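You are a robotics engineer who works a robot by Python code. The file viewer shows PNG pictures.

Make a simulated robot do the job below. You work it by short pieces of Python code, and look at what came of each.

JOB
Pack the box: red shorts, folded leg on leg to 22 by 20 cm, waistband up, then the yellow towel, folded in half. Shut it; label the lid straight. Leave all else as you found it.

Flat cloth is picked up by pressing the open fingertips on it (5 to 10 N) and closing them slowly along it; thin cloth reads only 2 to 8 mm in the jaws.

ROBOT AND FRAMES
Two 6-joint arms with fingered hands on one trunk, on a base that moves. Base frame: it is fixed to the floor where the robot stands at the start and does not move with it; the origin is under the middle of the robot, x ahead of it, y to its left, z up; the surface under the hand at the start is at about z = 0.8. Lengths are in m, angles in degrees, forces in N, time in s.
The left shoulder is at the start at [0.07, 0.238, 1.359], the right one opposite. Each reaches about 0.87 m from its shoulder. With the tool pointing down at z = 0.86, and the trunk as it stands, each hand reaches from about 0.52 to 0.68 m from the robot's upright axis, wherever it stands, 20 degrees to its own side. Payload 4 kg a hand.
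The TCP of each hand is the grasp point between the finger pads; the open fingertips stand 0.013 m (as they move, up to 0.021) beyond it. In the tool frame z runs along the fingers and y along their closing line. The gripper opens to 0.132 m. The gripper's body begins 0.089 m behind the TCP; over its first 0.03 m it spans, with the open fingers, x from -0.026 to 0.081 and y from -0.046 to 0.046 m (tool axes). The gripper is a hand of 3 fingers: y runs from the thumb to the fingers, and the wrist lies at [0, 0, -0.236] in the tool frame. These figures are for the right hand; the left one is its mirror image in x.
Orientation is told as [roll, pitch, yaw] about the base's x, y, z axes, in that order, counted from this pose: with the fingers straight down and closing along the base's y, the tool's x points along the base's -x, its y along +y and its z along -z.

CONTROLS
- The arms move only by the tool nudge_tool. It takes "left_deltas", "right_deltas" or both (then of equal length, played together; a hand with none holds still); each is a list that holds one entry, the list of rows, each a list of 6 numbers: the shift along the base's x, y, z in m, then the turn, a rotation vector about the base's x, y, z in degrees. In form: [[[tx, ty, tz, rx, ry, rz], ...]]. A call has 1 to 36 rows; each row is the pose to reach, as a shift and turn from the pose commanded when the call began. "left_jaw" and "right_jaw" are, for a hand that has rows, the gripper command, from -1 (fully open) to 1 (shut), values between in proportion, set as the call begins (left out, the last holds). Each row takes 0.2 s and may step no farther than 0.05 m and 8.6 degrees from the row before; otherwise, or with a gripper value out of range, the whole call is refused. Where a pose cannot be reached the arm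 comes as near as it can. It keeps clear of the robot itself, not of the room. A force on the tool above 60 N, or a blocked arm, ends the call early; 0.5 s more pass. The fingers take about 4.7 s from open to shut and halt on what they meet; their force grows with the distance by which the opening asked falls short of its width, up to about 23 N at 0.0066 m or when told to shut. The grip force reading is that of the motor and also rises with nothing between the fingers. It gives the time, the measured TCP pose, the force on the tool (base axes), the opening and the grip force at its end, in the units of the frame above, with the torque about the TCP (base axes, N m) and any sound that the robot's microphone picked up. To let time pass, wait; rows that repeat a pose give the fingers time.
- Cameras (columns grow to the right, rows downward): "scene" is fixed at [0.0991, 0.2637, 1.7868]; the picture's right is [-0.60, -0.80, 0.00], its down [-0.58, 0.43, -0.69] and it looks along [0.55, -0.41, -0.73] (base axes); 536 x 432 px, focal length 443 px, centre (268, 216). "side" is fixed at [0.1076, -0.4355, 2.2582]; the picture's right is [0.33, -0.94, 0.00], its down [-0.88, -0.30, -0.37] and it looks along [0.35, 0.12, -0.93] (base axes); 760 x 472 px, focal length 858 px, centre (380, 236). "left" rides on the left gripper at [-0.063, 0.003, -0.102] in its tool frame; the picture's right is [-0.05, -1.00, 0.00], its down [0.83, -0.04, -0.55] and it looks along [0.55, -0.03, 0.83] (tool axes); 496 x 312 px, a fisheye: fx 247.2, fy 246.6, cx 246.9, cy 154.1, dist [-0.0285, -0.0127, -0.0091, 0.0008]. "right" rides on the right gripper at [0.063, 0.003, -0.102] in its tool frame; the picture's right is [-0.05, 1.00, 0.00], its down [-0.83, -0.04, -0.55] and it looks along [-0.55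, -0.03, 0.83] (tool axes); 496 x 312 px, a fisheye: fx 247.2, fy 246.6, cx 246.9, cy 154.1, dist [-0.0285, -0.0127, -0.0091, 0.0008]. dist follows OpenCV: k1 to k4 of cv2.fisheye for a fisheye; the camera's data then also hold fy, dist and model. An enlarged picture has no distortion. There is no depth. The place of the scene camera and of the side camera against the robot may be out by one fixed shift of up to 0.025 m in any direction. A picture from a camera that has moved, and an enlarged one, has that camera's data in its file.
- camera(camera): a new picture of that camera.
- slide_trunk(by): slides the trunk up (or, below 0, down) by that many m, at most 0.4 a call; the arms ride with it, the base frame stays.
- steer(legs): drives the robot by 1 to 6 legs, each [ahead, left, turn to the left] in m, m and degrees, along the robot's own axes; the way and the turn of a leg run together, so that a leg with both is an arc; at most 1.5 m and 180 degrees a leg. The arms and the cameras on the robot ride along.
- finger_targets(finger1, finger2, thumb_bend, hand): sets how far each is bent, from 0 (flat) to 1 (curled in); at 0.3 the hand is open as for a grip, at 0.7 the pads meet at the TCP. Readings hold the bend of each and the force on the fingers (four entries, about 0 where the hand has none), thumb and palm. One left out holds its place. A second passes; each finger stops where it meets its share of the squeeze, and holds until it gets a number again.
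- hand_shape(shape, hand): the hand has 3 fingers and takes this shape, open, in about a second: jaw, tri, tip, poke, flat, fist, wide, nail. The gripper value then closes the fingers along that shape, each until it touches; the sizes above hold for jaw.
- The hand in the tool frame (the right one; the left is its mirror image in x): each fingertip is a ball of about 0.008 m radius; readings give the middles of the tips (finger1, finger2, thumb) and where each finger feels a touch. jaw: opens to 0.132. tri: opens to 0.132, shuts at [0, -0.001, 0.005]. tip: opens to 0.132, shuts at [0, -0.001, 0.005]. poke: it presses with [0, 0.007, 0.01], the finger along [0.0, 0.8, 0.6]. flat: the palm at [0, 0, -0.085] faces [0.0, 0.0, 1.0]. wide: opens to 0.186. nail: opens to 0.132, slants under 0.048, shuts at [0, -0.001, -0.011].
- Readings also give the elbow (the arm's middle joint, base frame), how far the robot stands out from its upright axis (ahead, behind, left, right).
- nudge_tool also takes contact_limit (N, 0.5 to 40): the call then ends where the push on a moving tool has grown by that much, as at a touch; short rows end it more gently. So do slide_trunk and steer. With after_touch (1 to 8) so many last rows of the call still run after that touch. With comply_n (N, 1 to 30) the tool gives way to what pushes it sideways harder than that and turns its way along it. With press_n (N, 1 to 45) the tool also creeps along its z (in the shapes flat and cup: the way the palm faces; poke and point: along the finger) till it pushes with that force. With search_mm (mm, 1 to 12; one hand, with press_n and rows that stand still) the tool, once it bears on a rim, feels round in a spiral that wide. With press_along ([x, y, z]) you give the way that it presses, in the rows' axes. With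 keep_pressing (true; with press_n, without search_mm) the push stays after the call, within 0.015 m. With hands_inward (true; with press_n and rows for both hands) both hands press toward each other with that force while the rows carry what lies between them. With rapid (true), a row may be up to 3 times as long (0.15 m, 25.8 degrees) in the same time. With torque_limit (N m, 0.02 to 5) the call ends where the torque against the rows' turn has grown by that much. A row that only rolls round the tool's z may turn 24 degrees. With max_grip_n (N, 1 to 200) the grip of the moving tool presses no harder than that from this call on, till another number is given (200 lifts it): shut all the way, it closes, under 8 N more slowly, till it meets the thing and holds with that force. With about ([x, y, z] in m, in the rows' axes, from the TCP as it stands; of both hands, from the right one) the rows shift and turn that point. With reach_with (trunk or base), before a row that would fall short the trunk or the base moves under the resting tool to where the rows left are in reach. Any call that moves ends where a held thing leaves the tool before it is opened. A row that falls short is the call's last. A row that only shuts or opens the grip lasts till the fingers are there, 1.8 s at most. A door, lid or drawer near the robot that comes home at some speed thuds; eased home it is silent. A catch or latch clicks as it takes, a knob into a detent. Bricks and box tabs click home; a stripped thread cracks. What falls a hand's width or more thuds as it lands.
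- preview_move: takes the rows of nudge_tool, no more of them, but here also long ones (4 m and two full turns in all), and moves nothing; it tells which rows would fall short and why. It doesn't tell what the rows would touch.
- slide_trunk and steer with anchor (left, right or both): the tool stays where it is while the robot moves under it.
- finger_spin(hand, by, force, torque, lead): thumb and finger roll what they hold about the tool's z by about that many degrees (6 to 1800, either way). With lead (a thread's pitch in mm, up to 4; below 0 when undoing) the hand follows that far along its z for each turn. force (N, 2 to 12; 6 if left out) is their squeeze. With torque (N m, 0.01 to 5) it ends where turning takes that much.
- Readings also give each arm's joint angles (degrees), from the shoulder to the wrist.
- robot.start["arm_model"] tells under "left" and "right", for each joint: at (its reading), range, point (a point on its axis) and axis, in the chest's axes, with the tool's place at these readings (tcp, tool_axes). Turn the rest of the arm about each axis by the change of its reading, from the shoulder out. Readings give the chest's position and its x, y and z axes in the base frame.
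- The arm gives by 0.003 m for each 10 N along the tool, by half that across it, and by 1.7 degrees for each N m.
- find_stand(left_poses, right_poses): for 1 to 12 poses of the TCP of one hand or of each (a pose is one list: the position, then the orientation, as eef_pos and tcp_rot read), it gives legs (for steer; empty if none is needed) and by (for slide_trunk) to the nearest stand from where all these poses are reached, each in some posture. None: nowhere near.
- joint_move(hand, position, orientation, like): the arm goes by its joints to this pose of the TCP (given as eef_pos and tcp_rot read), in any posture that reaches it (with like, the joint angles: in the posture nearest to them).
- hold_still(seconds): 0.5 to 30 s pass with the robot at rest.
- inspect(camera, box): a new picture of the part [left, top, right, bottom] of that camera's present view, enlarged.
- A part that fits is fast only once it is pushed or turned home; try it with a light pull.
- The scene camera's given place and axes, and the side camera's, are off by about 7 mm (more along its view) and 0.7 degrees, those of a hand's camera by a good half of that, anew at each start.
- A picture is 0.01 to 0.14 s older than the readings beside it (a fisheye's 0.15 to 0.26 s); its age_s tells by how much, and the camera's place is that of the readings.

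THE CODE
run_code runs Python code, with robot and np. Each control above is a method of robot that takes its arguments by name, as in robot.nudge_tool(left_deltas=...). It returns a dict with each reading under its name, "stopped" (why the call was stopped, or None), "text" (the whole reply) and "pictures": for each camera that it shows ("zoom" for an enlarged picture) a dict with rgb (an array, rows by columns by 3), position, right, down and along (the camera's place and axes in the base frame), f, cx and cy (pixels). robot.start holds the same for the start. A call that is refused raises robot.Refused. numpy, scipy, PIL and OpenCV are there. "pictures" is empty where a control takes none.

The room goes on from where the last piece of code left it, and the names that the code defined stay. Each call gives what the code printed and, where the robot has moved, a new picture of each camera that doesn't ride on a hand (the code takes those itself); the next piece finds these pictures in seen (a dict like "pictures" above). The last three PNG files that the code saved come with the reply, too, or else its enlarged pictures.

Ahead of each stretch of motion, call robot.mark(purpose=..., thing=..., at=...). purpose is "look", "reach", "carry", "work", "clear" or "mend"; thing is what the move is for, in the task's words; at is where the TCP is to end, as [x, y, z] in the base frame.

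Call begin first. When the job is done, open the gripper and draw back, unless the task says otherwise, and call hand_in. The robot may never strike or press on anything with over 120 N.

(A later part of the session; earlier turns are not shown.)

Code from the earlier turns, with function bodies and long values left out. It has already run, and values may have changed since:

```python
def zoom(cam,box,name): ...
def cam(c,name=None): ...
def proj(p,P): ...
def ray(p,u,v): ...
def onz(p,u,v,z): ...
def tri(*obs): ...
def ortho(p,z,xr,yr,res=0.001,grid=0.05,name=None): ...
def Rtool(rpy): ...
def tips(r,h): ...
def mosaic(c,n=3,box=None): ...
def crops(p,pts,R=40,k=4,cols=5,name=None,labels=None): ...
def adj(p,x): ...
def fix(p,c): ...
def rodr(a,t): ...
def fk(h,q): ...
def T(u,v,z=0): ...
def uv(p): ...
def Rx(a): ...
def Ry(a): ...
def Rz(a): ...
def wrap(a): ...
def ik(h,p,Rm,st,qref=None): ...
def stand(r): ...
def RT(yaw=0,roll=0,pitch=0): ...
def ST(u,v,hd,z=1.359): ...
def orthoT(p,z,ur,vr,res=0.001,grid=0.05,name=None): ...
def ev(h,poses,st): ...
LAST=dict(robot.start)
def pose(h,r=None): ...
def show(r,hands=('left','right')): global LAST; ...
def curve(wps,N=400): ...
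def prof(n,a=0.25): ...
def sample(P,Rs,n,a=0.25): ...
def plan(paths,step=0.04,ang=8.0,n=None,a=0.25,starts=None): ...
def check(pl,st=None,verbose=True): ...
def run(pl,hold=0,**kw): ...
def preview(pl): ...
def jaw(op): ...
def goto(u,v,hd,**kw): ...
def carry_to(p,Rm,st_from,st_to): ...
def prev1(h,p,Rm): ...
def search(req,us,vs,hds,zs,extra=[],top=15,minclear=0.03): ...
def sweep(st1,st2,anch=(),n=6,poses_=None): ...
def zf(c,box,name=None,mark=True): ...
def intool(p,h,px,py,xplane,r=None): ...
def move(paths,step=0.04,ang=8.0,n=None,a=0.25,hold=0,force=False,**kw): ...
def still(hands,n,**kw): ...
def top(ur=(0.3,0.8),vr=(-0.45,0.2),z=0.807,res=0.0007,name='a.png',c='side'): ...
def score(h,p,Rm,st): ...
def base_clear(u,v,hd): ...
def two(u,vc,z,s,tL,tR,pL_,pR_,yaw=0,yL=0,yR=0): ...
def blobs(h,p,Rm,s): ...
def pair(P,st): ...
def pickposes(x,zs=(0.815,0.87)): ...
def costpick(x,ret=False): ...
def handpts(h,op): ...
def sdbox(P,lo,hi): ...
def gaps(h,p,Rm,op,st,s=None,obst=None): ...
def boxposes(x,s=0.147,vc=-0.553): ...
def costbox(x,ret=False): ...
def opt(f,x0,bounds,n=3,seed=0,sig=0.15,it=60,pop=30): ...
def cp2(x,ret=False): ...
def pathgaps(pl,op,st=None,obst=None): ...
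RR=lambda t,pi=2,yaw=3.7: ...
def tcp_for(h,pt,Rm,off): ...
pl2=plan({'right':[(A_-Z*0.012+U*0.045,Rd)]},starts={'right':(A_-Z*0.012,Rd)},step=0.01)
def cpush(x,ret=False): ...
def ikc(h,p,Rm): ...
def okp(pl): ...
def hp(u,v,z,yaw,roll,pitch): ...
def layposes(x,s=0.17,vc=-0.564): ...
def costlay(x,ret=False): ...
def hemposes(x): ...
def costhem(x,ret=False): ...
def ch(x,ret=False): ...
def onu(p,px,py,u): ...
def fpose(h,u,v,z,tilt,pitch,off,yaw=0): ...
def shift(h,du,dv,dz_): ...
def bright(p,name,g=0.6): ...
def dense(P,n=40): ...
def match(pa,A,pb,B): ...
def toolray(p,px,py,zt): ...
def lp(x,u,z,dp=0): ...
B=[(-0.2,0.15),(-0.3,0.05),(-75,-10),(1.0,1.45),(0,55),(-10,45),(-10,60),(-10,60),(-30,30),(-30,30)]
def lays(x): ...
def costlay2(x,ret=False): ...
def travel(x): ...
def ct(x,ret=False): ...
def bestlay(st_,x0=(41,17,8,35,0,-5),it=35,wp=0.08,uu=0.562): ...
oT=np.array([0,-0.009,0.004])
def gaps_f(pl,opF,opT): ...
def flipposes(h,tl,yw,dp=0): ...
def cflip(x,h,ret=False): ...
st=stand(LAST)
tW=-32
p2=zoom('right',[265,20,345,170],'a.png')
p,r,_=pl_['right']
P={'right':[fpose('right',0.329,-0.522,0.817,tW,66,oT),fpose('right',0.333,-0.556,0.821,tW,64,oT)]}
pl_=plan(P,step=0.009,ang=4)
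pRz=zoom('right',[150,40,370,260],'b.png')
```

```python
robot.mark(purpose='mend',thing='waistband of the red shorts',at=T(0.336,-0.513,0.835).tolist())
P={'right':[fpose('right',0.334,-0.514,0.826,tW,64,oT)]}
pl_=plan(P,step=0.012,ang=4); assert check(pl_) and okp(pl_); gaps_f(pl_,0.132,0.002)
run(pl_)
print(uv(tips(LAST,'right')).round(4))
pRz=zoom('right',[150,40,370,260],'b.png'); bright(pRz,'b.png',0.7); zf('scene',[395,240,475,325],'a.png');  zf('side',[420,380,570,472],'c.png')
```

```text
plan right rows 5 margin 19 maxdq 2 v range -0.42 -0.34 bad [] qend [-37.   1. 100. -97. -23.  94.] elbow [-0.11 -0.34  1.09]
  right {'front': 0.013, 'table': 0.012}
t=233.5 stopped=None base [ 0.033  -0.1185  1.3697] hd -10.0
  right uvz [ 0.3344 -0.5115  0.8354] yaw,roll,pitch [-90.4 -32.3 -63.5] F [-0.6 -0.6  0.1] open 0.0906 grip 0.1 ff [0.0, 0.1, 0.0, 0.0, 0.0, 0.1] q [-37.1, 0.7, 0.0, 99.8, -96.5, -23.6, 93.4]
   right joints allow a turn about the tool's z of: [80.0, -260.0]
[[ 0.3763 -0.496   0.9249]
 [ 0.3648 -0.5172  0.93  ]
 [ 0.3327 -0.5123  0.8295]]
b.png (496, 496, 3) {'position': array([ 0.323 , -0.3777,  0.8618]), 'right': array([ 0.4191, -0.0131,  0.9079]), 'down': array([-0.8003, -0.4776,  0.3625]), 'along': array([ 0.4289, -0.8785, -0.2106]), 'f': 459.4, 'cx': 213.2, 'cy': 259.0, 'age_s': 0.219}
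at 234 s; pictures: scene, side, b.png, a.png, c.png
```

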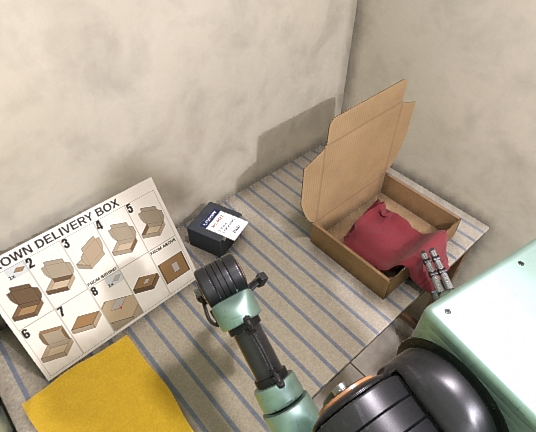

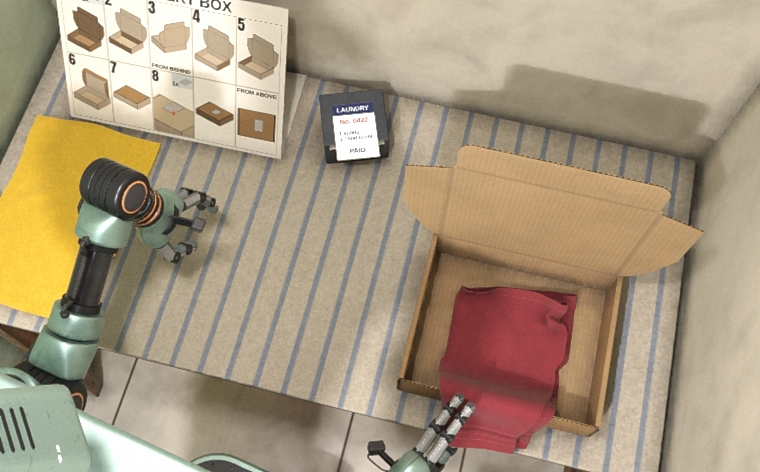

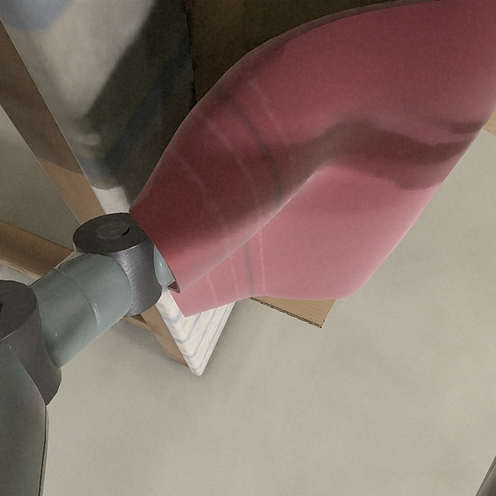

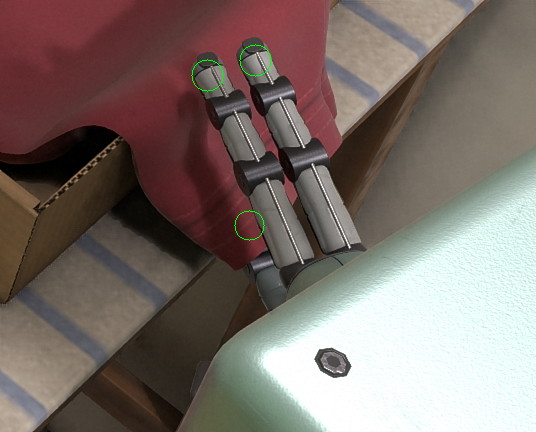

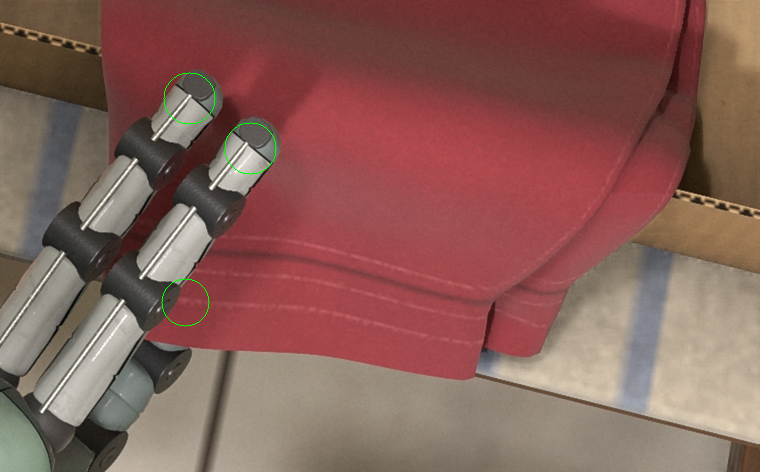

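```python
robot.mark(purpose='reach',thing='waistband of the red shorts',at=T(0.33,-0.515,0.86).tolist())
P={'right':[fpose('right',0.327,-0.516,0.853,tW,64,oT)]}
pl_=plan(P,step=0.012,ang=4); assert check(pl_)
run(pl_)
pRz=zoom('right',[150,40,370,260],'a.png'); bright(pRz,'a.png',0.7)
show(robot.finger_targets(finger1=0.72,finger2=0.72,thumb_bend=0.70,hand='right'),('right',))
show(robot.hold_still(seconds=1.2),('right',)); print(LAST['right_fingertips'],LAST['right_bend'])
pRz=zoom('right',[150,40,370,260],'b.png'); bright(pRz,'b.png',0.7); zf('side',[420,380,570,472],'c.png')
```

```text
plan right rows 4 margin 18 maxdq 3 v range -0.39 -0.34 bad [] qend [-40.   2. 107. -88. -23.  85.] elbow [-0.13 -0.34  1.11]
t=235.1 stopped=None base [ 0.0329 -0.1188  1.3697] hd -10.0
  right uvz [ 0.3278 -0.5136  0.8627] yaw,roll,pitch [-89.8 -31.9 -64.1] F [-0.5 -0.4 -0.3] open 0.0906 grip 0.1 ff [0.0, 0.0, 0.0, 0.0, 0.1, 0.0] q [-40.6, 1.9, 0.0, 106.4, -89.5, -23.4, 86.5]
   right joints allow a turn about the tool's z of: [80.0, -260.0]
a.png (496, 496, 3) {'position': array([ 0.3153, -0.3804,  0.8884]), 'right': array([ 0.4142, -0.0048,  0.9102]), 'down': array([-0.7977, -0.4834,  0.3604]), 'along': array([ 0.4382, -0.8754, -0.2041]), 'f': 459.4, 'cx': 213.2, 'cy': 259.0, 'age_s': 0.217}
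t=236.3 stopped=None base [ 0.033  -0.1187  1.3697] hd -10.0
  right uvz [ 0.3279 -0.5134  0.8628] yaw,roll,pitch [-89.8 -31.9 -64.2] F [-0.3 -0.1  0. ] open 0.0428 grip 0.0 ff [0.1, 0.0, 0.0, 0.0, 0.0, 0.0] q [-40.6, 1.8, 0.0, 106.4, -89.7, -23.4, 86.7]
t=237.6 stopped=None base [ 0.033  -0.1187  1.3697] hd -10.0
  right uvz [ 0.3279 -0.5135  0.8627] yaw,roll,pitch [-89.8 -31.9 -64.2] F [-0.3 -0.4  0.1] open 0.0055 grip 0.1 ff [0.0, 0.0, 0.1, 0.0, 0.1, 0.1] q [-40.6, 1.8, 0.0, 106.4, -89.7, -23.4, 86.7]
[[0.012, 0.0071, 0.0038], [-0.0127, 0.0049, 0.0027], [0.0001, -0.0096, 0.0045]] [0.71, 0.72, 0.7]
b.png (496, 496, 3) {'position': array([ 0.3154, -0.3803,  0.8884]), 'right': array([ 0.4136, -0.0044,  0.9105]), 'down': array([-0.7981, -0.4829,  0.3601]), 'along': array([ 0.4381, -0.8756, -0.2033]), 'f': 459.4, 'cx': 213.2, 'cy': 259.0, 'age_s': 0.235}
at 238 s; pictures: scene, side, a.png, b.png, c.png
```

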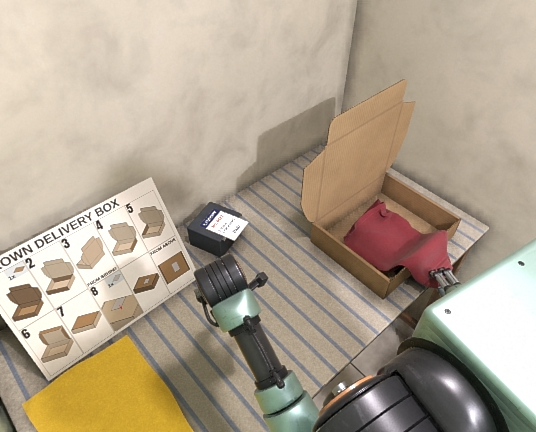

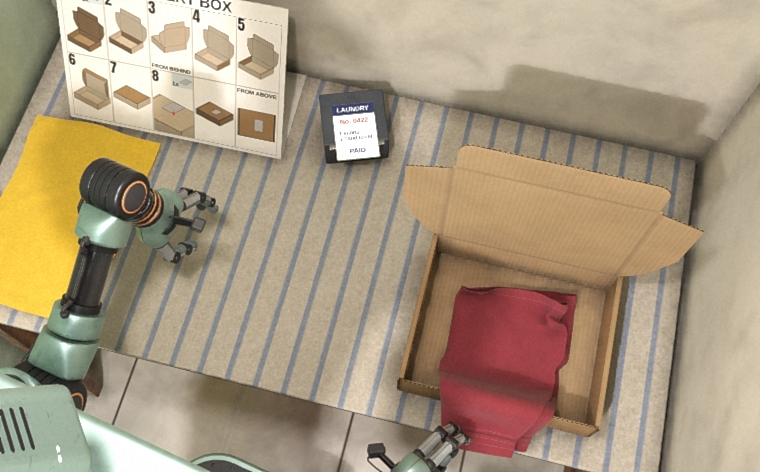

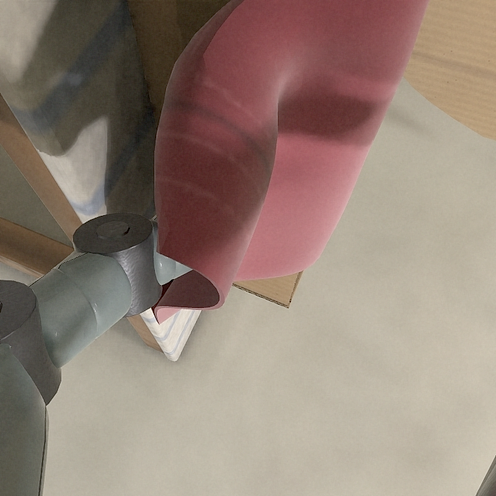

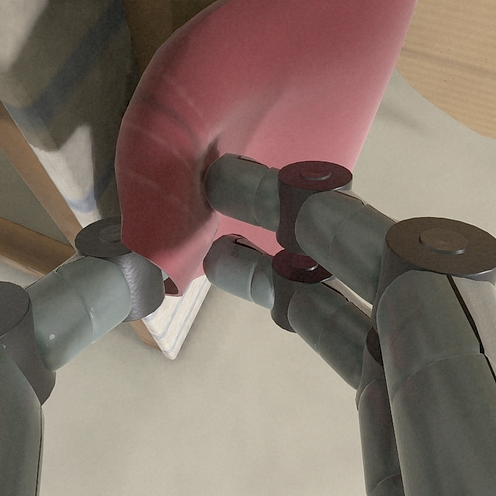

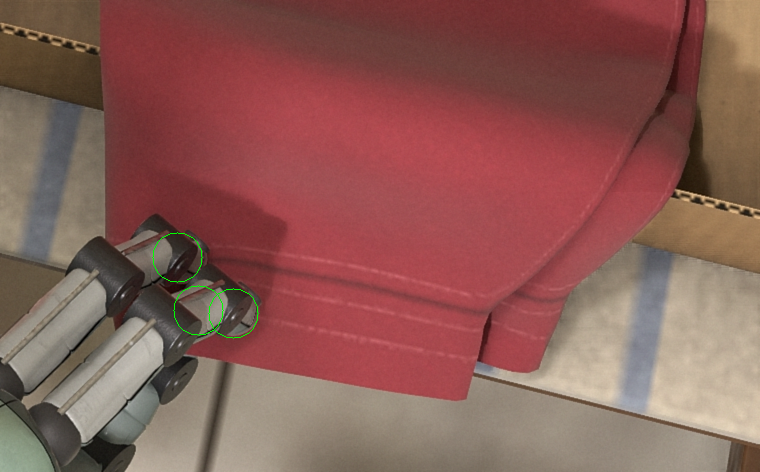

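```python
vW=-0.514
W1=[(0.345,0.93,50),(0.41,0.968,34),(0.49,0.96,20)]; W2=[(0.548,0.92,10),(0.58,0.864,5)]
P={'right':[hp(u,vW,z,0,tW,pi) for u,z,pi in W1]}
pl_=plan(P,step=0.02,ang=5); assert check(pl_) and okp(pl_); pathgaps(pl_,0.005)
pl2=plan({'right':[hp(u,vW,z,0,tW,pi) for u,z,pi in W2]},step=0.02,ang=5,starts={'right':P['right'][-1]}); pathgaps(pl2,0.005); print([round(score('right',pl2['right'][0][i],pl2['right'][1][i].as_matrix(),st)) for i in range(len(pl2['right'][0]))])
robot.mark(purpose='work',thing='red shorts',at=T(0.58,vW,0.864).tolist())
run(pl_,right_jaw=1)
cam('right','a.png'); zf('scene',[330,180,470,300],'b.png'); zf('side',[400,260,630,440],'c.png')
```

```text
plan right rows 17 margin -1 maxdq 15 v range -0.39 -0.32 bad [12, 13, 14, 15, 16] qend [  5.  -9. 107. -36. -86. -11.] elbow [ 0.12 -0.33  1.06]
Traceback (most recent call last):
  File "code144", line 4, in <module>
    pl_=plan(P,step=0.02,ang=5); assert check(pl_) and okp(pl_); pathgaps(pl_,0.005)
                                        ^^^^^^^^^^^^^^^^^^^^^^^
AssertionError
at 238 s; pictures: none, as the robot has not moved
```

```python
st=stand(LAST)
WW=[(0.328,0.863,64)]+W1+W2
for dh in(0,5,8):
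  st_=(st[0],st[1],st[2]+dh,st[3])
  for tl in(-32,-27,-22):
    print(dh,tl,[round(score('right',*hp(u,vW,z,0,tl,pi),st_)) for u,z,pi in WW],[round(score('right',*hp(u,vW,z,0,tl,pi-10),st_)) for u,z,pi in WW],round(gaps('right',*hp(0.58,vW,0.864,0,tl,5),0.005,st_)['lw'],3), round(gaps('right',*hp(0.328,vW,0.863,0,tl,64),0.005,st_)['sidetab'],3))
```

```text
0 -32 [15, 17, 3, -1, 3, 9] [19, 14, 1, -1, 6, 16] 0.019 0.09
0 -27 [12, 16, 15, 7, 8, 13] [19, 13, 13, 6, 10, 18] 0.028 0.075
0 -22 [8, 15, 14, 16, 14, 17] [17, 12, 17, 13, 16, 20] 0.037 0.062
5 -32 [21, 16, 14, 15, 14, 18] [23, 13, 16, 14, 16, 21] 0.019 0.088
5 -27 [17, 14, 12, 22, 20, 22] [21, 11, 14, 13, 16, 23] 0.028 0.074
5 -22 [14, 13, 11, 20, 20, 26] [19, 10, 13, 10, 14, 25] 0.037 0.063
8 -32 [20, 15, 12, 22, 22, 23] [20, 12, 14, 13, 16, 24] 0.019 0.087
8 -27 [18, 13, 10, 20, 20, 27] [18, 10, 12, 11, 14, 24] 0.028 0.074
8 -22 [17, 13, 9, 19, 19, 27] [16, 9, 12, 9, 12, 23] 0.037 0.064
at 238 s; pictures: none, as the robot has not moved
```

```python
P={'right':[hp(u,vW,z,0,tl,pi) for (u,z,pi),tl in zip(W1,(-30,-28,-27))]}
pl_=plan(P,step=0.02,ang=5); assert check(pl_) and okp(pl_); pathgaps(pl_,0.005)
robot.mark(purpose='work',thing='red shorts',at=T(0.58,vW,0.864).tolist())
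run(pl_,right_jaw=1)
cam('right','a.png'); zf('scene',[330,180,470,300],'b.png'); zf('side',[400,260,630,440],'c.png')
```

```text
plan right rows 17 margin 7 maxdq 15 v range -0.41 -0.34 bad [] qend [  6.  -5. 109. -28. -89. -12.] elbow [ 0.12 -0.35  1.06]
  gaps right {'front': 0.041, 'table': 0.045}
t=241.3 stopped=None base [ 0.0344 -0.1188  1.3697] hd -10.0
  right uvz [ 0.4901 -0.5139  0.9599] yaw,roll,pitch [-90.2 -26.7 -20.1] F [-0.6 -0.2 -0.4] open 0.0 grip 23.6 ff [0.0, 0.1, 0.0, 0.0, 0.0, 0.1] q [5.2, -4.6, 0.0, 109.6, -27.3, -89.6, -11.5]
   right joints allow a turn about the tool's z of: [180.0, -160.0]
at 242 s; pictures: scene, side, a.png, b.png, c.png
```

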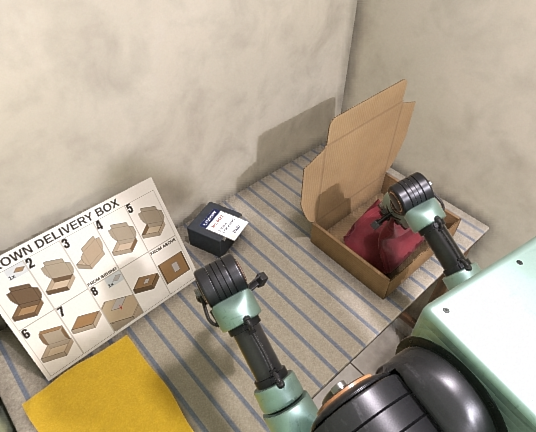

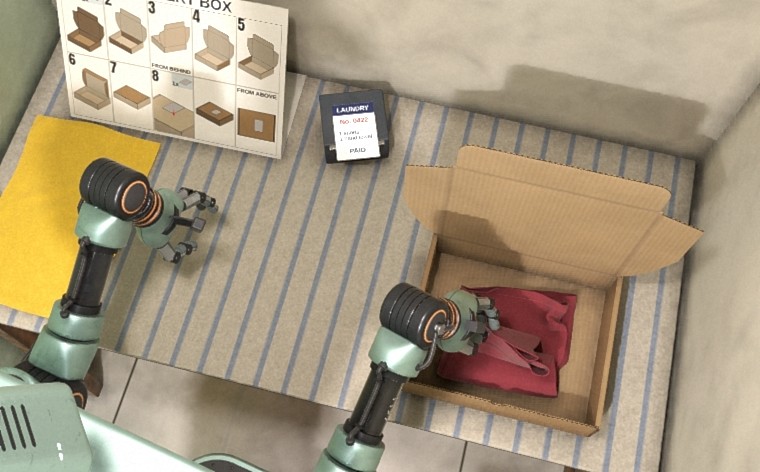

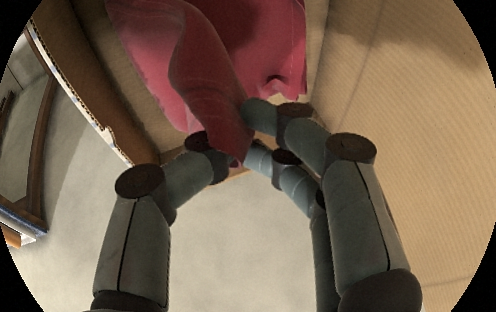

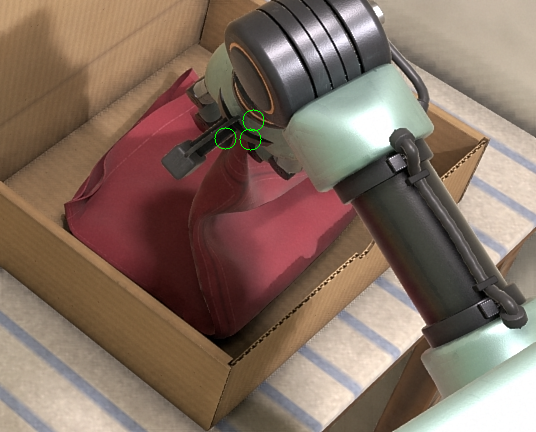

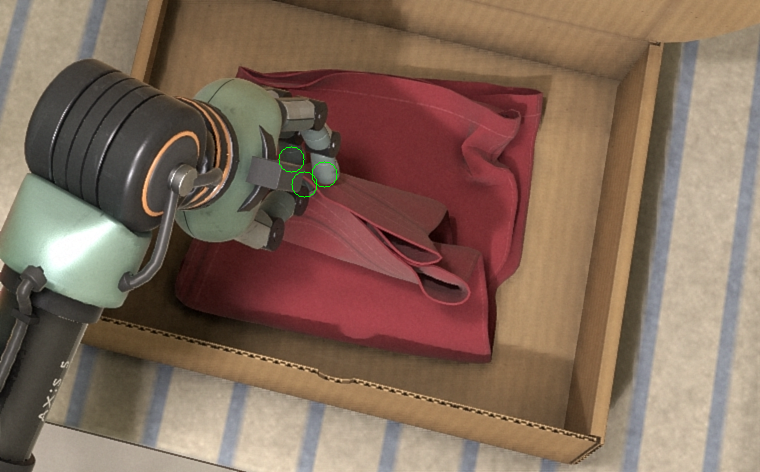

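```python
for yw in(0,12,22,30):
    print(yw,[(round(score('right',*hp(u,vW,z,yw,tl,pi),st)),round(min(v for k,v in gaps('right',*hp(u,vW,z,yw,tl,pi),0.005,st).items()),3)) for u,z,tl,pi in((0.548,0.92,-27,8),(0.58,0.866,-28,0),(0.58,0.866,-28,-10))])
```

```text
0 [(8, 0.047), (17, 0.01), (3, -0.026)]
12 [(10, 0.052), (12, 0.013), (17, -0.002)]
22 [(13, 0.055), (12, 0.018), (15, 0.011)]
30 [(16, 0.059), (13, 0.022), (11, 0.016)]
at 242 s; pictures: none, as the robot has not moved
```

```python
P={'right':[hp(0.55,vW+0.002,0.921,15,-27,8),hp(0.584,vW+0.004,0.866,24,-27,0)]}
pl_=plan(P,step=0.016,ang=5); assert check(pl_) and okp(pl_); pathgaps(pl_,0.005)
run(pl_)
cam('right','a.png'); zf('scene',[330,180,470,300],'b.png'); zf('side',[400,260,630,440],'c.png')
```

```text
plan right rows 12 margin 8 maxdq 5 v range -0.42 -0.35 bad [] qend [ 26.  -4.  67. -27. -78. -30.] elbow [ 0.23 -0.37  1.09]
  gaps right {'lw': 0.03, 'lid': 0.017, 'flaps': 0.014, 'table': 0.048}
t=244.2 stopped=None base [ 0.0351 -0.1188  1.3697] hd -10.0
  right uvz [ 0.5844 -0.5103  0.8657] yaw,roll,pitch [-63.3 -24.5 -11.6] F [-0.6  0.2  0.3] open 0.0 grip 23.3 ff [0.1, 0.0, 0.0, 0.1, 0.0, 0.0] q [25.3, -4.4, 0.0, 67.1, -27.1, -78.3, -30.4]
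   right joints allow a turn about the tool's z of: [200.0, -140.0]
at 244 s; pictures: scene, side, a.png, b.png, c.png
```

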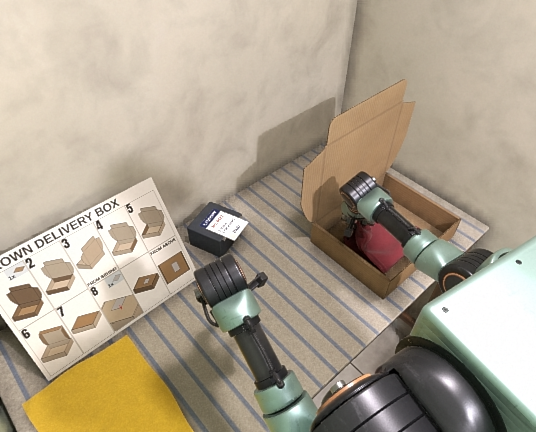

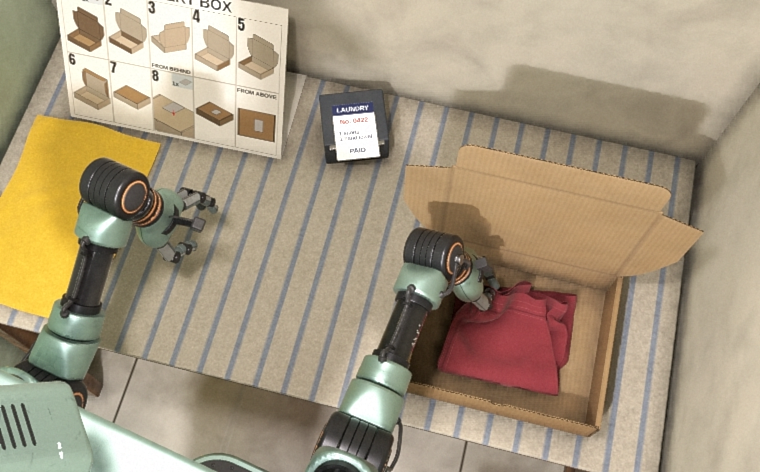

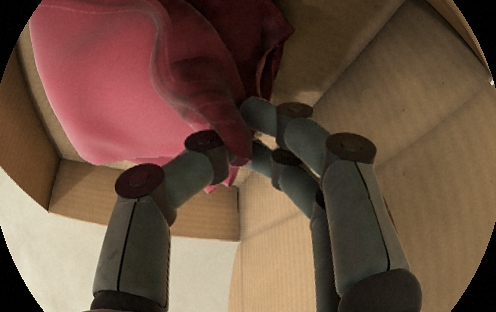

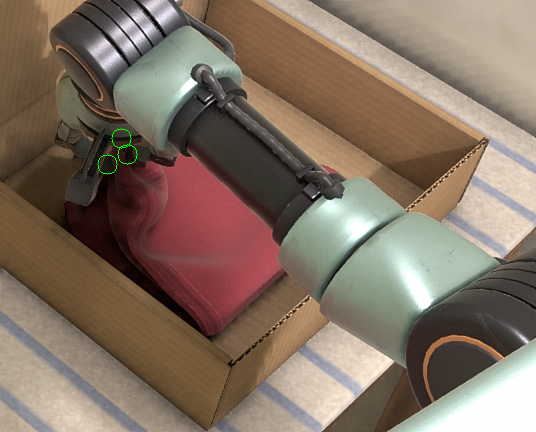

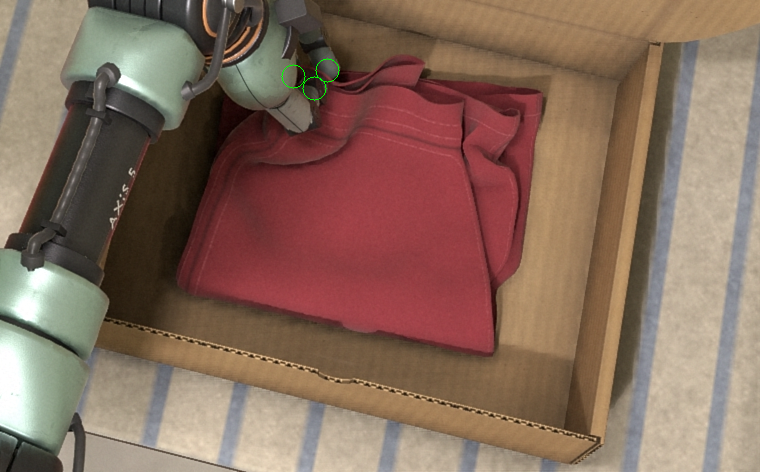

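```python
pl_=plan({'right':[hp(0.586,vW+0.006,0.85,18,-26,3)]},step=0.01,ang=4); assert check(pl_); pathgaps(pl_,0.03)
run(pl_)
robot.mark(purpose='clear',thing='red shorts',at=T(0.52,-0.47,0.98).tolist())
still(('right',),3,right_jaw=jaw(0.03))
pl_=plan({'right':[hp(0.575,vW+0.01,0.90,16,-26,3),hp(0.52,-0.47,0.98,12,-16,3)]},step=0.025,ang=6); assert check(pl_) and okp(pl_); pathgaps(pl_,0.03)
run(pl_)
cam('right','a.png'); zf('scene',[330,180,470,300],'b.png'); top((0.38,0.68),(-0.74,-0.39),0.825,0.0005,'c.png')
```

```text
plan right rows 2 margin 13 maxdq 4 v range -0.41 -0.37 bad [] qend [ 26.  -4.  63. -26. -76. -22.] elbow [ 0.23 -0.37  1.1 ]
  gaps right {'lw': 0.016, 'lid': 0.008, 'flaps': 0.005, 'table': 0.033}
t=245.0 stopped=None base [ 0.0351 -0.1189  1.3697] hd -10.0
  right uvz [ 0.5855 -0.5084  0.8501] yaw,roll,pitch [-70.2 -24.  -11.5] F [-0.3  0.   0.3] open 0.0 grip 22.5 ff [0.1, 0.0, 0.0, 0.0, 0.0, 0.1] q [25.9, -4.3, 0.0, 63.6, -26.8, -75.8, -22.4]
   right joints allow a turn about the tool's z of: [190.0, -150.0]
t=246.4 stopped=None base [ 0.0351 -0.1188  1.3697] hd -10.0
  right uvz [ 0.5856 -0.5082  0.8503] yaw,roll,pitch [-70.2 -24.  -11.5] F [ 0.1 -0.3  0.3] open 0.03 grip 0.1 ff [0.0, 0.1, 0.1, 0.0, 0.0, 0.0] q [25.9, -4.3, 0.0, 63.7, -26.8, -75.8, -22.5]
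   right joints allow a turn about the tool's z of: [190.0, -150.0]
 plan right rows 9 margin 6 maxdq 5 v range -0.41 -0.36 bad [] qend [  21.   -6.   97.  -21. -109.  -28.] elbow [ 0.21 -0.36  1.08]
  gaps right {'lw': 0.021, 'lid': 0.009, 'flaps': 0.006, 'table': 0.039}
t=248.5 stopped=None base [ 0.0348 -0.1189  1.3697] hd -10.0
  right uvz [ 0.5201 -0.4698  0.9795] yaw,roll,pitch [-77.6 -15.1  -6.2] F [-0.2 -0.1  0.2] open 0.03 grip 0.0 ff [0.0, 0.0, 0.0, 0.1, 0.0, 0.1] q [21.1, -5.9, 0.0, 97.4, -20.7, -108.9, -28.2]
   right joints allow a turn about the tool's z of: [200.0, -140.0]
at 249 s; pictures: scene, side, a.png, b.png, c.png
```

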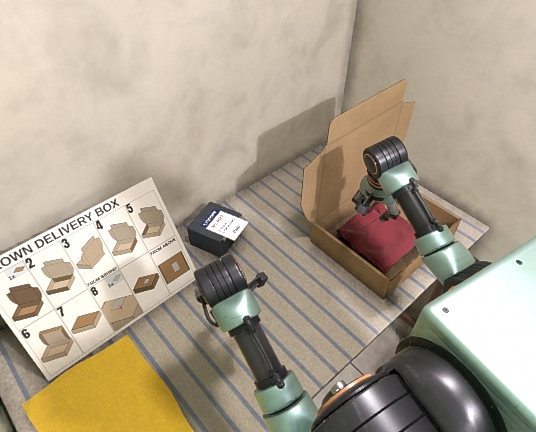

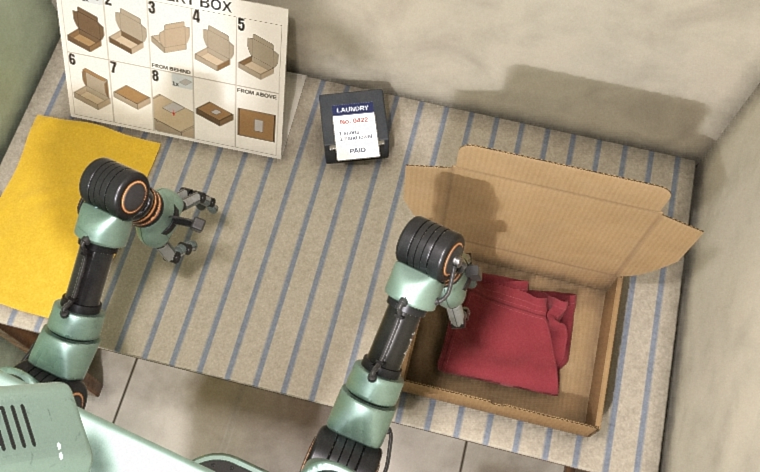

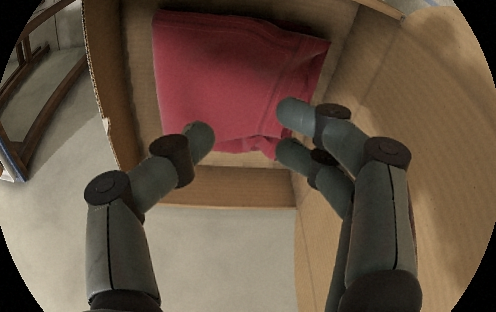

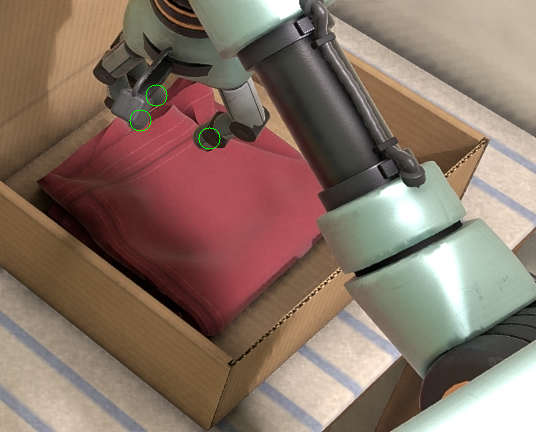

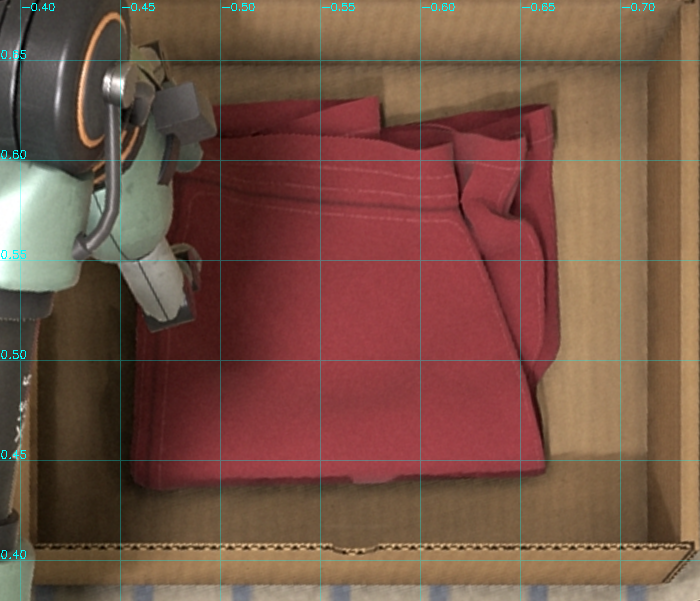

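```python
uM=0.5525
def towP(x,z=0.814):
    return {'left':hp(uM,x[6],z,0,-x[4],0),'right':hp(uM,x[7],z,0,x[5],0)}
def ctow(x,ret=False):
    st_=ST(*x[:4]); P=towP(x); sc=np.array(pair(P,st_)+[min(v for k,v in gaps(h,*P[h],0.06,st_).items() if k!='table')*500 for h in P])
    if ret: return sc.round(),base_clear(*x[:3]),[ik(h,*P[h],st_)['q'].round(0) if ik(h,*P[h],st_) else None for h in P],[{k:round(v,3) for k,v in gaps(h,*P[h],0.06,st_).items() if v<0.04} for h in P]
    return np.sqrt((np.maximum(0,6-sc)**2).sum())+max(0,0.03-base_clear(*x[:3]))*2000+0.006*(x[4]**2+x[5]**2)+800*((x[6]-0.365)**2+(x[7]-0.195)**2)
Bt=[(-0.3,0.1),(-0.1,0.16),(-10,40),(1.0,1.45),(-8,20),(0,35),(0.33,0.385),(0.175,0.22)]
for sd in range(2):
    c,x=opt(ctow,[-0.1,0.08,15,1.25,0,15,0.36,0.19],Bt,seed=sd,it=45,pop=28,sig=0.1); print(round(c,2),x.round(3).tolist(),*ctow(x,True),sep='\n ')
top((0.32,0.80),(0.08,0.46),0.806,0.0007,'a.png'); zf('scene',[0,310,240,432],'b.png')
```

```text
1.25
 [-0.099, 0.085, 10.742, 1.058, 0.243, 12.772, 0.366, 0.176]
 [ 6.  6. 14.  6. 71.]
 0.03267296556151633
 [array([  75.,   -8.,   29.,   -2., -104.,   -4.]), array([  63.,  -16.,   51.,    4., -109.,   27.])]
 [{'table': 0.001, 'lwall': 0.013}, {'table': -0.002}]
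1.15
 [-0.102, 0.089, 10.173, 1.051, -0.237, 12.305, 0.36, 0.178]
 [ 7.  6. 10. 10. 71.]
 0.030609623070322223
 [array([  75.,   -8.,   29.,   -2., -105.,   -3.]), array([  64.,  -17.,   48.,    4., -108.,   27.])]
 [{'table': 0.001, 'lwall': 0.021}, {'table': -0.001}]
at 249 s; pictures: a.png, b.png
```

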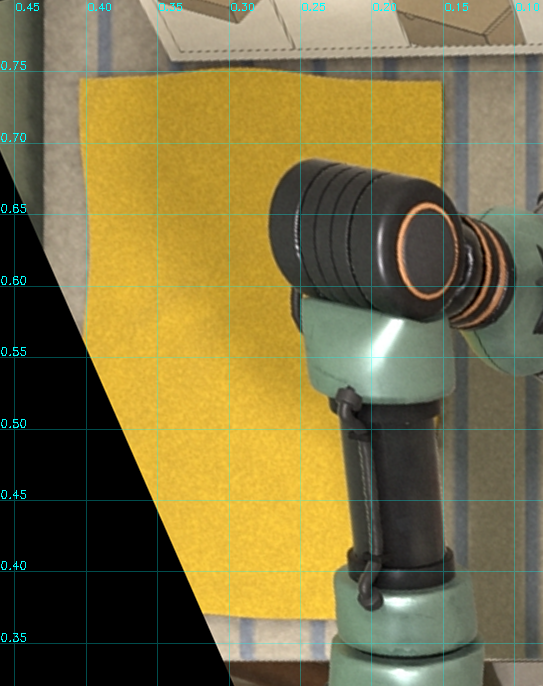

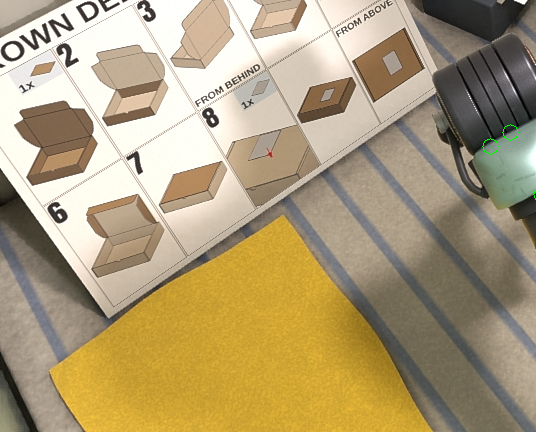

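```python
for zc in(1.10,1.16,1.22):
    f=lambda y:ctow(np.r_[y[:3],zc,y[3:]])
    c,y=opt(f,[-0.08,0.08,11,0,14,0.36,0.18],Bt[:3]+Bt[4:],it=40,pop=24,sig=0.07); x=np.r_[y[:3],zc,y[3:]]; print(round(c,2),x.round(3).tolist(),*ctow(x,True)[:2])
sH=0.184; vc=-0.564
def lays(x): return [(lp(x,0.58,0.858),0.005),(lp(x,0.58,0.87),0.03),(lp(x,0.53,0.93),0.005)]
def costlay3(x,ret=False):
    sc=[]; st_=ST(*x[:4])
    for P,op in lays(x): sc+=pair(P,st_)+[min(v for k,v in gaps(h,*P[h],op,st_).items())*700 for h in P]
    sc=np.array(sc)
    if ret: return np.round(sc).reshape(3,-1),base_clear(*x[:3]),[{k:round(v,3) for k,v in gaps(h,*P[h],op,st_).items() if v<0.02} for P,op in lays(x) for h in P]
    return np.sqrt((np.maximum(0,6-sc)**2).sum())+max(0,0.04-base_clear(*x[:3]))*2000+0.003*((x[4]-0)**2+(x[5]-13)**2)+0.04*(max(x[6],0)+max(x[7],0))+0.006*(x[8]**2+x[9]**2)
for sd in range(2):
    c,x=opt(costlay3,[0.02,-0.127,-41,1.15,30,12,5,30,0,-5],B,seed=sd,it=45,pop=28,sig=0.07); print(round(c,2),x.round(3).tolist(),*costlay3(x,True),sep='\n ')
```

```text
1.54 [-0.088, 0.082, 13.125, 1.1, -4.308, 13.671, 0.365, 0.176] [ 7.  6. 11. 15. 71.] 0.03014868622742034
1.52 [-0.05, 0.064, 20.157, 1.16, -2.912, 15.202, 0.359, 0.187] [ 6.  6.  6. 16. 71.] 0.03261122972027497
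2.28 [-0.04, 0.067, 19.06, 1.22, -1.285, 18.4, 0.363, 0.178] [ 7.  6. 17. 11. 71.] 0.031130558316615098
3.36
 [-0.083, -0.124, -34.345, 1.07, 12.191, 5.011, 9.389, 53.221, -1.546, -5.859]
 [[ 7.  6. 26. 12. 22.]
 [ 6.  8. 26.  7. 26.]
 [ 6. 19. 26. 44. 17.]]
 0.0423446603503459
 [{'lid': 0.02, 'flaps': 0.017}, {}, {'lid': 0.013, 'flaps': 0.01}, {}, {}, {}]
3.44
 [-0.075, -0.124, -34.118, 1.069, 14.801, 5.824, 7.844, 55.198, 1.019, -4.031]
 [[11. 13. 33. 12. 21.]
 [11. 14. 33.  7. 25.]
 [ 6. 21. 33. 43. 16.]]
 0.04254761847511046
 [{'lid': 0.019, 'flaps': 0.016}, {}, {'lid': 0.012, 'flaps': 0.009}, {}, {}, {}]
at 249 s; pictures: none, as the robot has not moved
```

```python
S4=(-0.085,0.078,13); zc4=1.10; st=stand(LAST); st4=ST(*S4,st[3])
sweep(st,st4)
for t in np.linspace(0,1,5):
    s_=tuple(np.array(st)*(1-t)+np.array(st4)*t); print([{k:round(v,3) for k,v in gaps(h,*carry_to(*pose(h),s_,st),0.06,s_).items() if v<0.08} for h in('left','right')])
```

```text
0.0 gap 0.12 | l tcp [ 0.52 -0.02  0.96] mg 4 el [0.2  0.07 1.05] | r tcp [ 0.52 -0.47  0.98] mg 6 el [ 0.21 -0.36  1.08]
0.2 gap 0.16 | l tcp [0.48 0.05 0.96] mg 4 el [0.16 0.12 1.05] | r tcp [ 0.52 -0.39  0.98] mg 6 el [ 0.2  -0.3   1.08]
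0.4 gap 0.19 | l tcp [0.45 0.13 0.96] mg 4 el [0.12 0.18 1.05] | r tcp [ 0.52 -0.31  0.98] mg 6 el [ 0.2  -0.25  1.08]
0.6 gap 0.14 | l tcp [0.41 0.21 0.96] mg 4 el [0.08 0.23 1.05] | r tcp [ 0.52 -0.23  0.98] mg 6 el [ 0.19 -0.19  1.08]
0.8 gap 0.09 | l tcp [0.37 0.28 0.96] mg 4 el [0.04 0.27 1.05] | r tcp [ 0.51 -0.14  0.98] mg 6 el [ 0.18 -0.13  1.08]
1.0 gap 0.03 | l tcp [0.32 0.35 0.96] mg 4 el [-0.01  0.32  1.05] | r tcp [ 0.5  -0.06  0.98] mg 6 el [ 0.17 -0.07  1.08]
[{}, {'lid': 0.064, 'flaps': 0.061}]
[{}, {'flaps': 0.06}]
[{}, {}]
[{'lwall': 0.076}, {}]
[{'lwall': -0.01}, {}]
at 249 s; pictures: none, as the robot has not moved
```

```python
st4=ST(*S4,zc4)
PT={'left':hp(uM-0.012,0.35,0.814,0,2,0),'right':hp(uM-0.04,0.145,0.814,0,15,3)}
print(np.round(pair(PT,st4)))
PTn={h:carry_to(*PT[h],st,st4) for h in PT}
pl_=plan({h:[PTn[h]] for h in PTn},step=0.035,ang=7); print(check(pl_),okp(pl_)); pathgaps(pl_,0.06)
st4h=ST(*S4,st[3])
for t in np.linspace(0,1,5):
    s_=tuple(np.array(st)*(1-t)+np.array(st4h)*t); print([(uv(carry_to(*PTn[h],s_,st)[0]).round(2).tolist(),{k:round(v,3) for k,v in gaps(h,*carry_to(*PTn[h],s_,st),0.06,s_).items() if v<0.08}) for h in('left','right')])
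```

```text
[ 9. -2. 25.]
 plan left rows 10 margin -2 maxdq 13 v range -0.12 0.07 bad [2, 3, 4, 5] qend [  64.  -12.   42.   -8. -106.   -4.] elbow [ 0.42 -0.01  1.26]
 plan right rows 10 margin -3 maxdq 7 v range -0.41 -0.31 bad [3, 4, 5, 6, 7, 8, 9] qend [  42.  -16.   82.    0. -116.   23.] elbow [ 0.3  -0.31  1.16]
PREVIEW left hand would fall short: row 4, 5, 6, 7 (row 4: joint 5 at its end (1 is at the shoulder); short by 0.022 m and 2.0 degrees; another posture of the arm reaches the last pose; with reach_with the robot looks for a place from which the rows are in reach)
right hand would fall short: row 5, 6, 7, 8, 9, 10 (row 5: joint 5 at its end (1 is at the sho
False False
  gaps left {}
  gaps right {'lid': 0.022, 'flaps': -0.006}
[([0.72, -0.11, 1.08], {'sheet': 0.078}), ([0.61, -0.29, 1.08], {'lid': 0.058, 'flaps': -0.002})]
[([0.68, 0.0, 1.08], {}), ([0.6, -0.18, 1.08], {})]
[([0.64, 0.12, 1.08], {}), ([0.57, -0.07, 1.08], {})]
[([0.59, 0.24, 1.08], {}), ([0.55, 0.04, 1.08], {})]
[([0.54, 0.35, 1.08], {'lwall': 0.038}), ([0.51, 0.15, 1.08], {})]
at 249 s; pictures: scene, side
```

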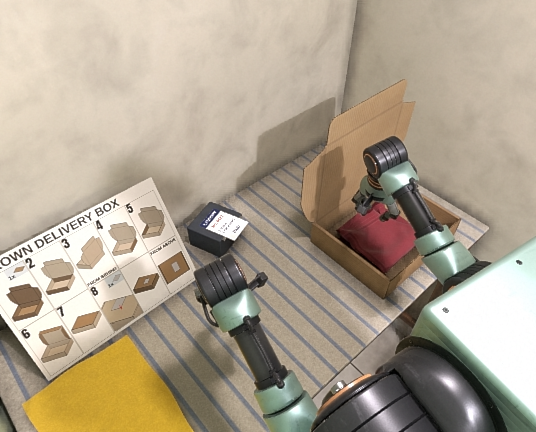

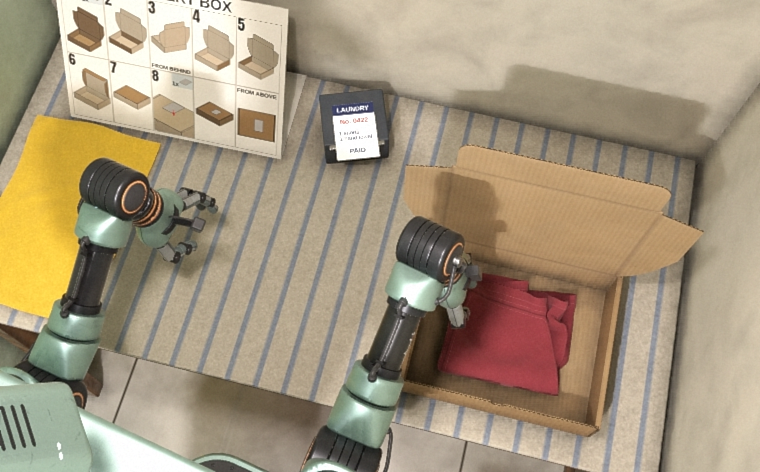

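```python
pl_=plan({'left':[hp(0.63,-0.06,1.01,-14,-8,12),PTn['left']]},step=0.035,ang=7); assert check(pl_) and okp(pl_); pathgaps(pl_,0.06)
robot.mark(purpose='reach',thing='yellow towel',at=T(uM,0.362,0.816).tolist())
run(pl_,left_jaw=jaw(0.057))
goto(*S4)
st=stand(LAST); print(base_clear(*uv(LAST['chest position'])[:2],st[2]-5))
top((0.32,0.80),(0.08,0.46),0.806,0.0007,'a.png'); cam('left','b.png')
```

```text
plan left rows 10 margin 4 maxdq 14 v range -0.12 0.07 bad [] qend [  64.  -12.   42.   -8. -106.   -4.] elbow [ 0.42 -0.01  1.26]
  gaps left {}
t=251.0 stopped=None base [ 0.0361 -0.1193  1.3697] hd -10.0
  left uvz [ 0.7172 -0.1135  1.084 ] yaw,roll,pitch [-112.7    1.8   -0.6] F [-0.  -0.1  0.1] open 0.0576 grip 0.0 ff [0.0, 0.0, 0.1, 0.0, 0.0, 0.0] q [63.5, -12.4, 0.0, 43.4, -7.8, -107.2, -4.0]
   left joints allow a turn about the tool's z of: [160.0, -170.0]
t=253.3 stopped=None base [-0.117   0.0565  1.3697] hd 13.6
  left uvz [0.5051 0.3345 1.0833] yaw,roll,pitch [-89.1   1.9   0.1] F [-0.3  0.1 -0.1] open 0.0576 grip 0.0 ff [0.0, 0.1, 0.0, 0.0, 0.0, 0.0] q [63.4, -12.4, 0.0, 43.4, -7.8, -107.0, -4.0]
  right uvz [ 0.4671 -0.0711  0.9798] yaw,roll,pitch [-53.7 -11.1 -11.7] F [ 0.2 -0.3  0.5] open 0.03 grip 0.1 ff [0.0, 0.0, 0.0, 0.0, 0.0, 0.0] q [21.0, -5.8, 0.0, 97.8, -20.4, -109.0, -28.2]
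0.05415432068784315
at 253 s; pictures: scene, side, a.png, b.png
```

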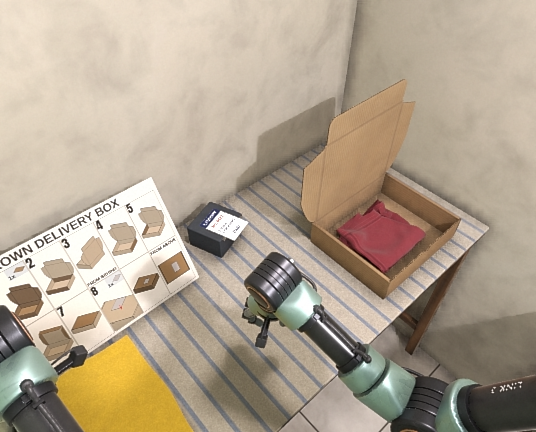

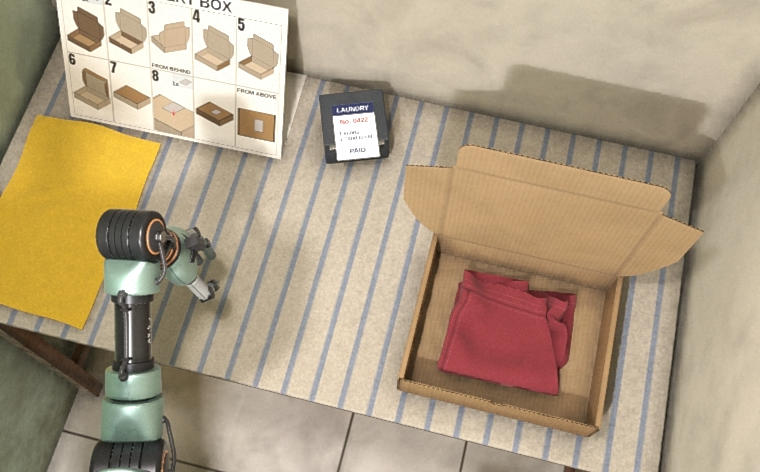

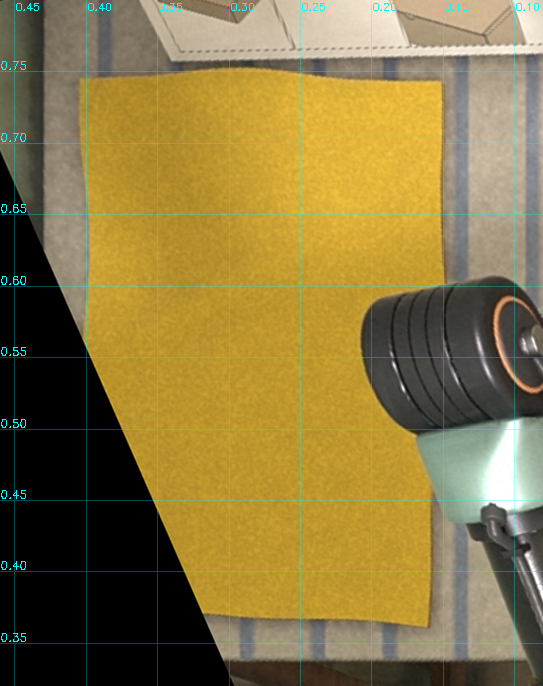

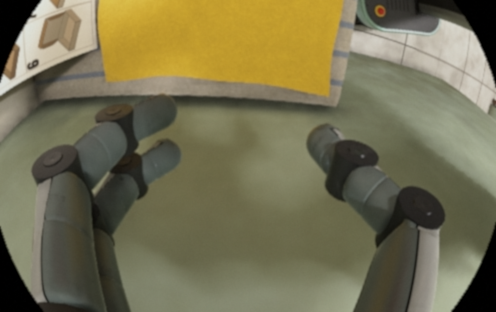

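```python
pLz=zoom('left',[70,0,380,130],'a.png'); orthoT(pLz,0.806,(0.32,0.80),(0.26,0.48),0.0006,name='a.png')
top((0.38,0.68),(-0.74,-0.39),0.825,0.0005,'b.png'); zf('scene',[320,185,440,290],'c.png')
st=stand(LAST)
for zc in(1.06,1.10):
    f=lambda y:ctow(np.r_[-0.117,0.0565,13.6,zc,y])
    c,y=opt(f,[0,14,0.36,0.18],Bt[4:],it=20,pop=20,sig=0.1); x=np.r_[-0.117,0.0565,13.6,zc,y]; print(round(c,2),x.round(3).tolist(),*ctow(x,True)[:2])
```

```text
a.png (496, 496, 3) {'position': array([0.4843, 0.3108, 1.1832]), 'right': array([-0.988 , -0.1543, -0.0006]), 'down': array([-0.1257,  0.8033,  0.5823]), 'along': array([-0.0894,  0.5754, -0.813 ]), 'f': 258.9, 'cx': 303.1, 'cy': 392.9, 'age_s': 0.248}
77.85 [-0.117, 0.056, 13.6, 1.06, -2.151, 5.757, 0.362, 0.182] [-71.   4.   0.  14.  71.] 0.05416831901371311
78.1 [-0.117, 0.056, 13.6, 1.1, -2.291, 6.631, 0.36, 0.182] [-71.   4.   0.  15.  71.] 0.05416831901371311
at 253 s; pictures: a.png, b.png, c.png
```

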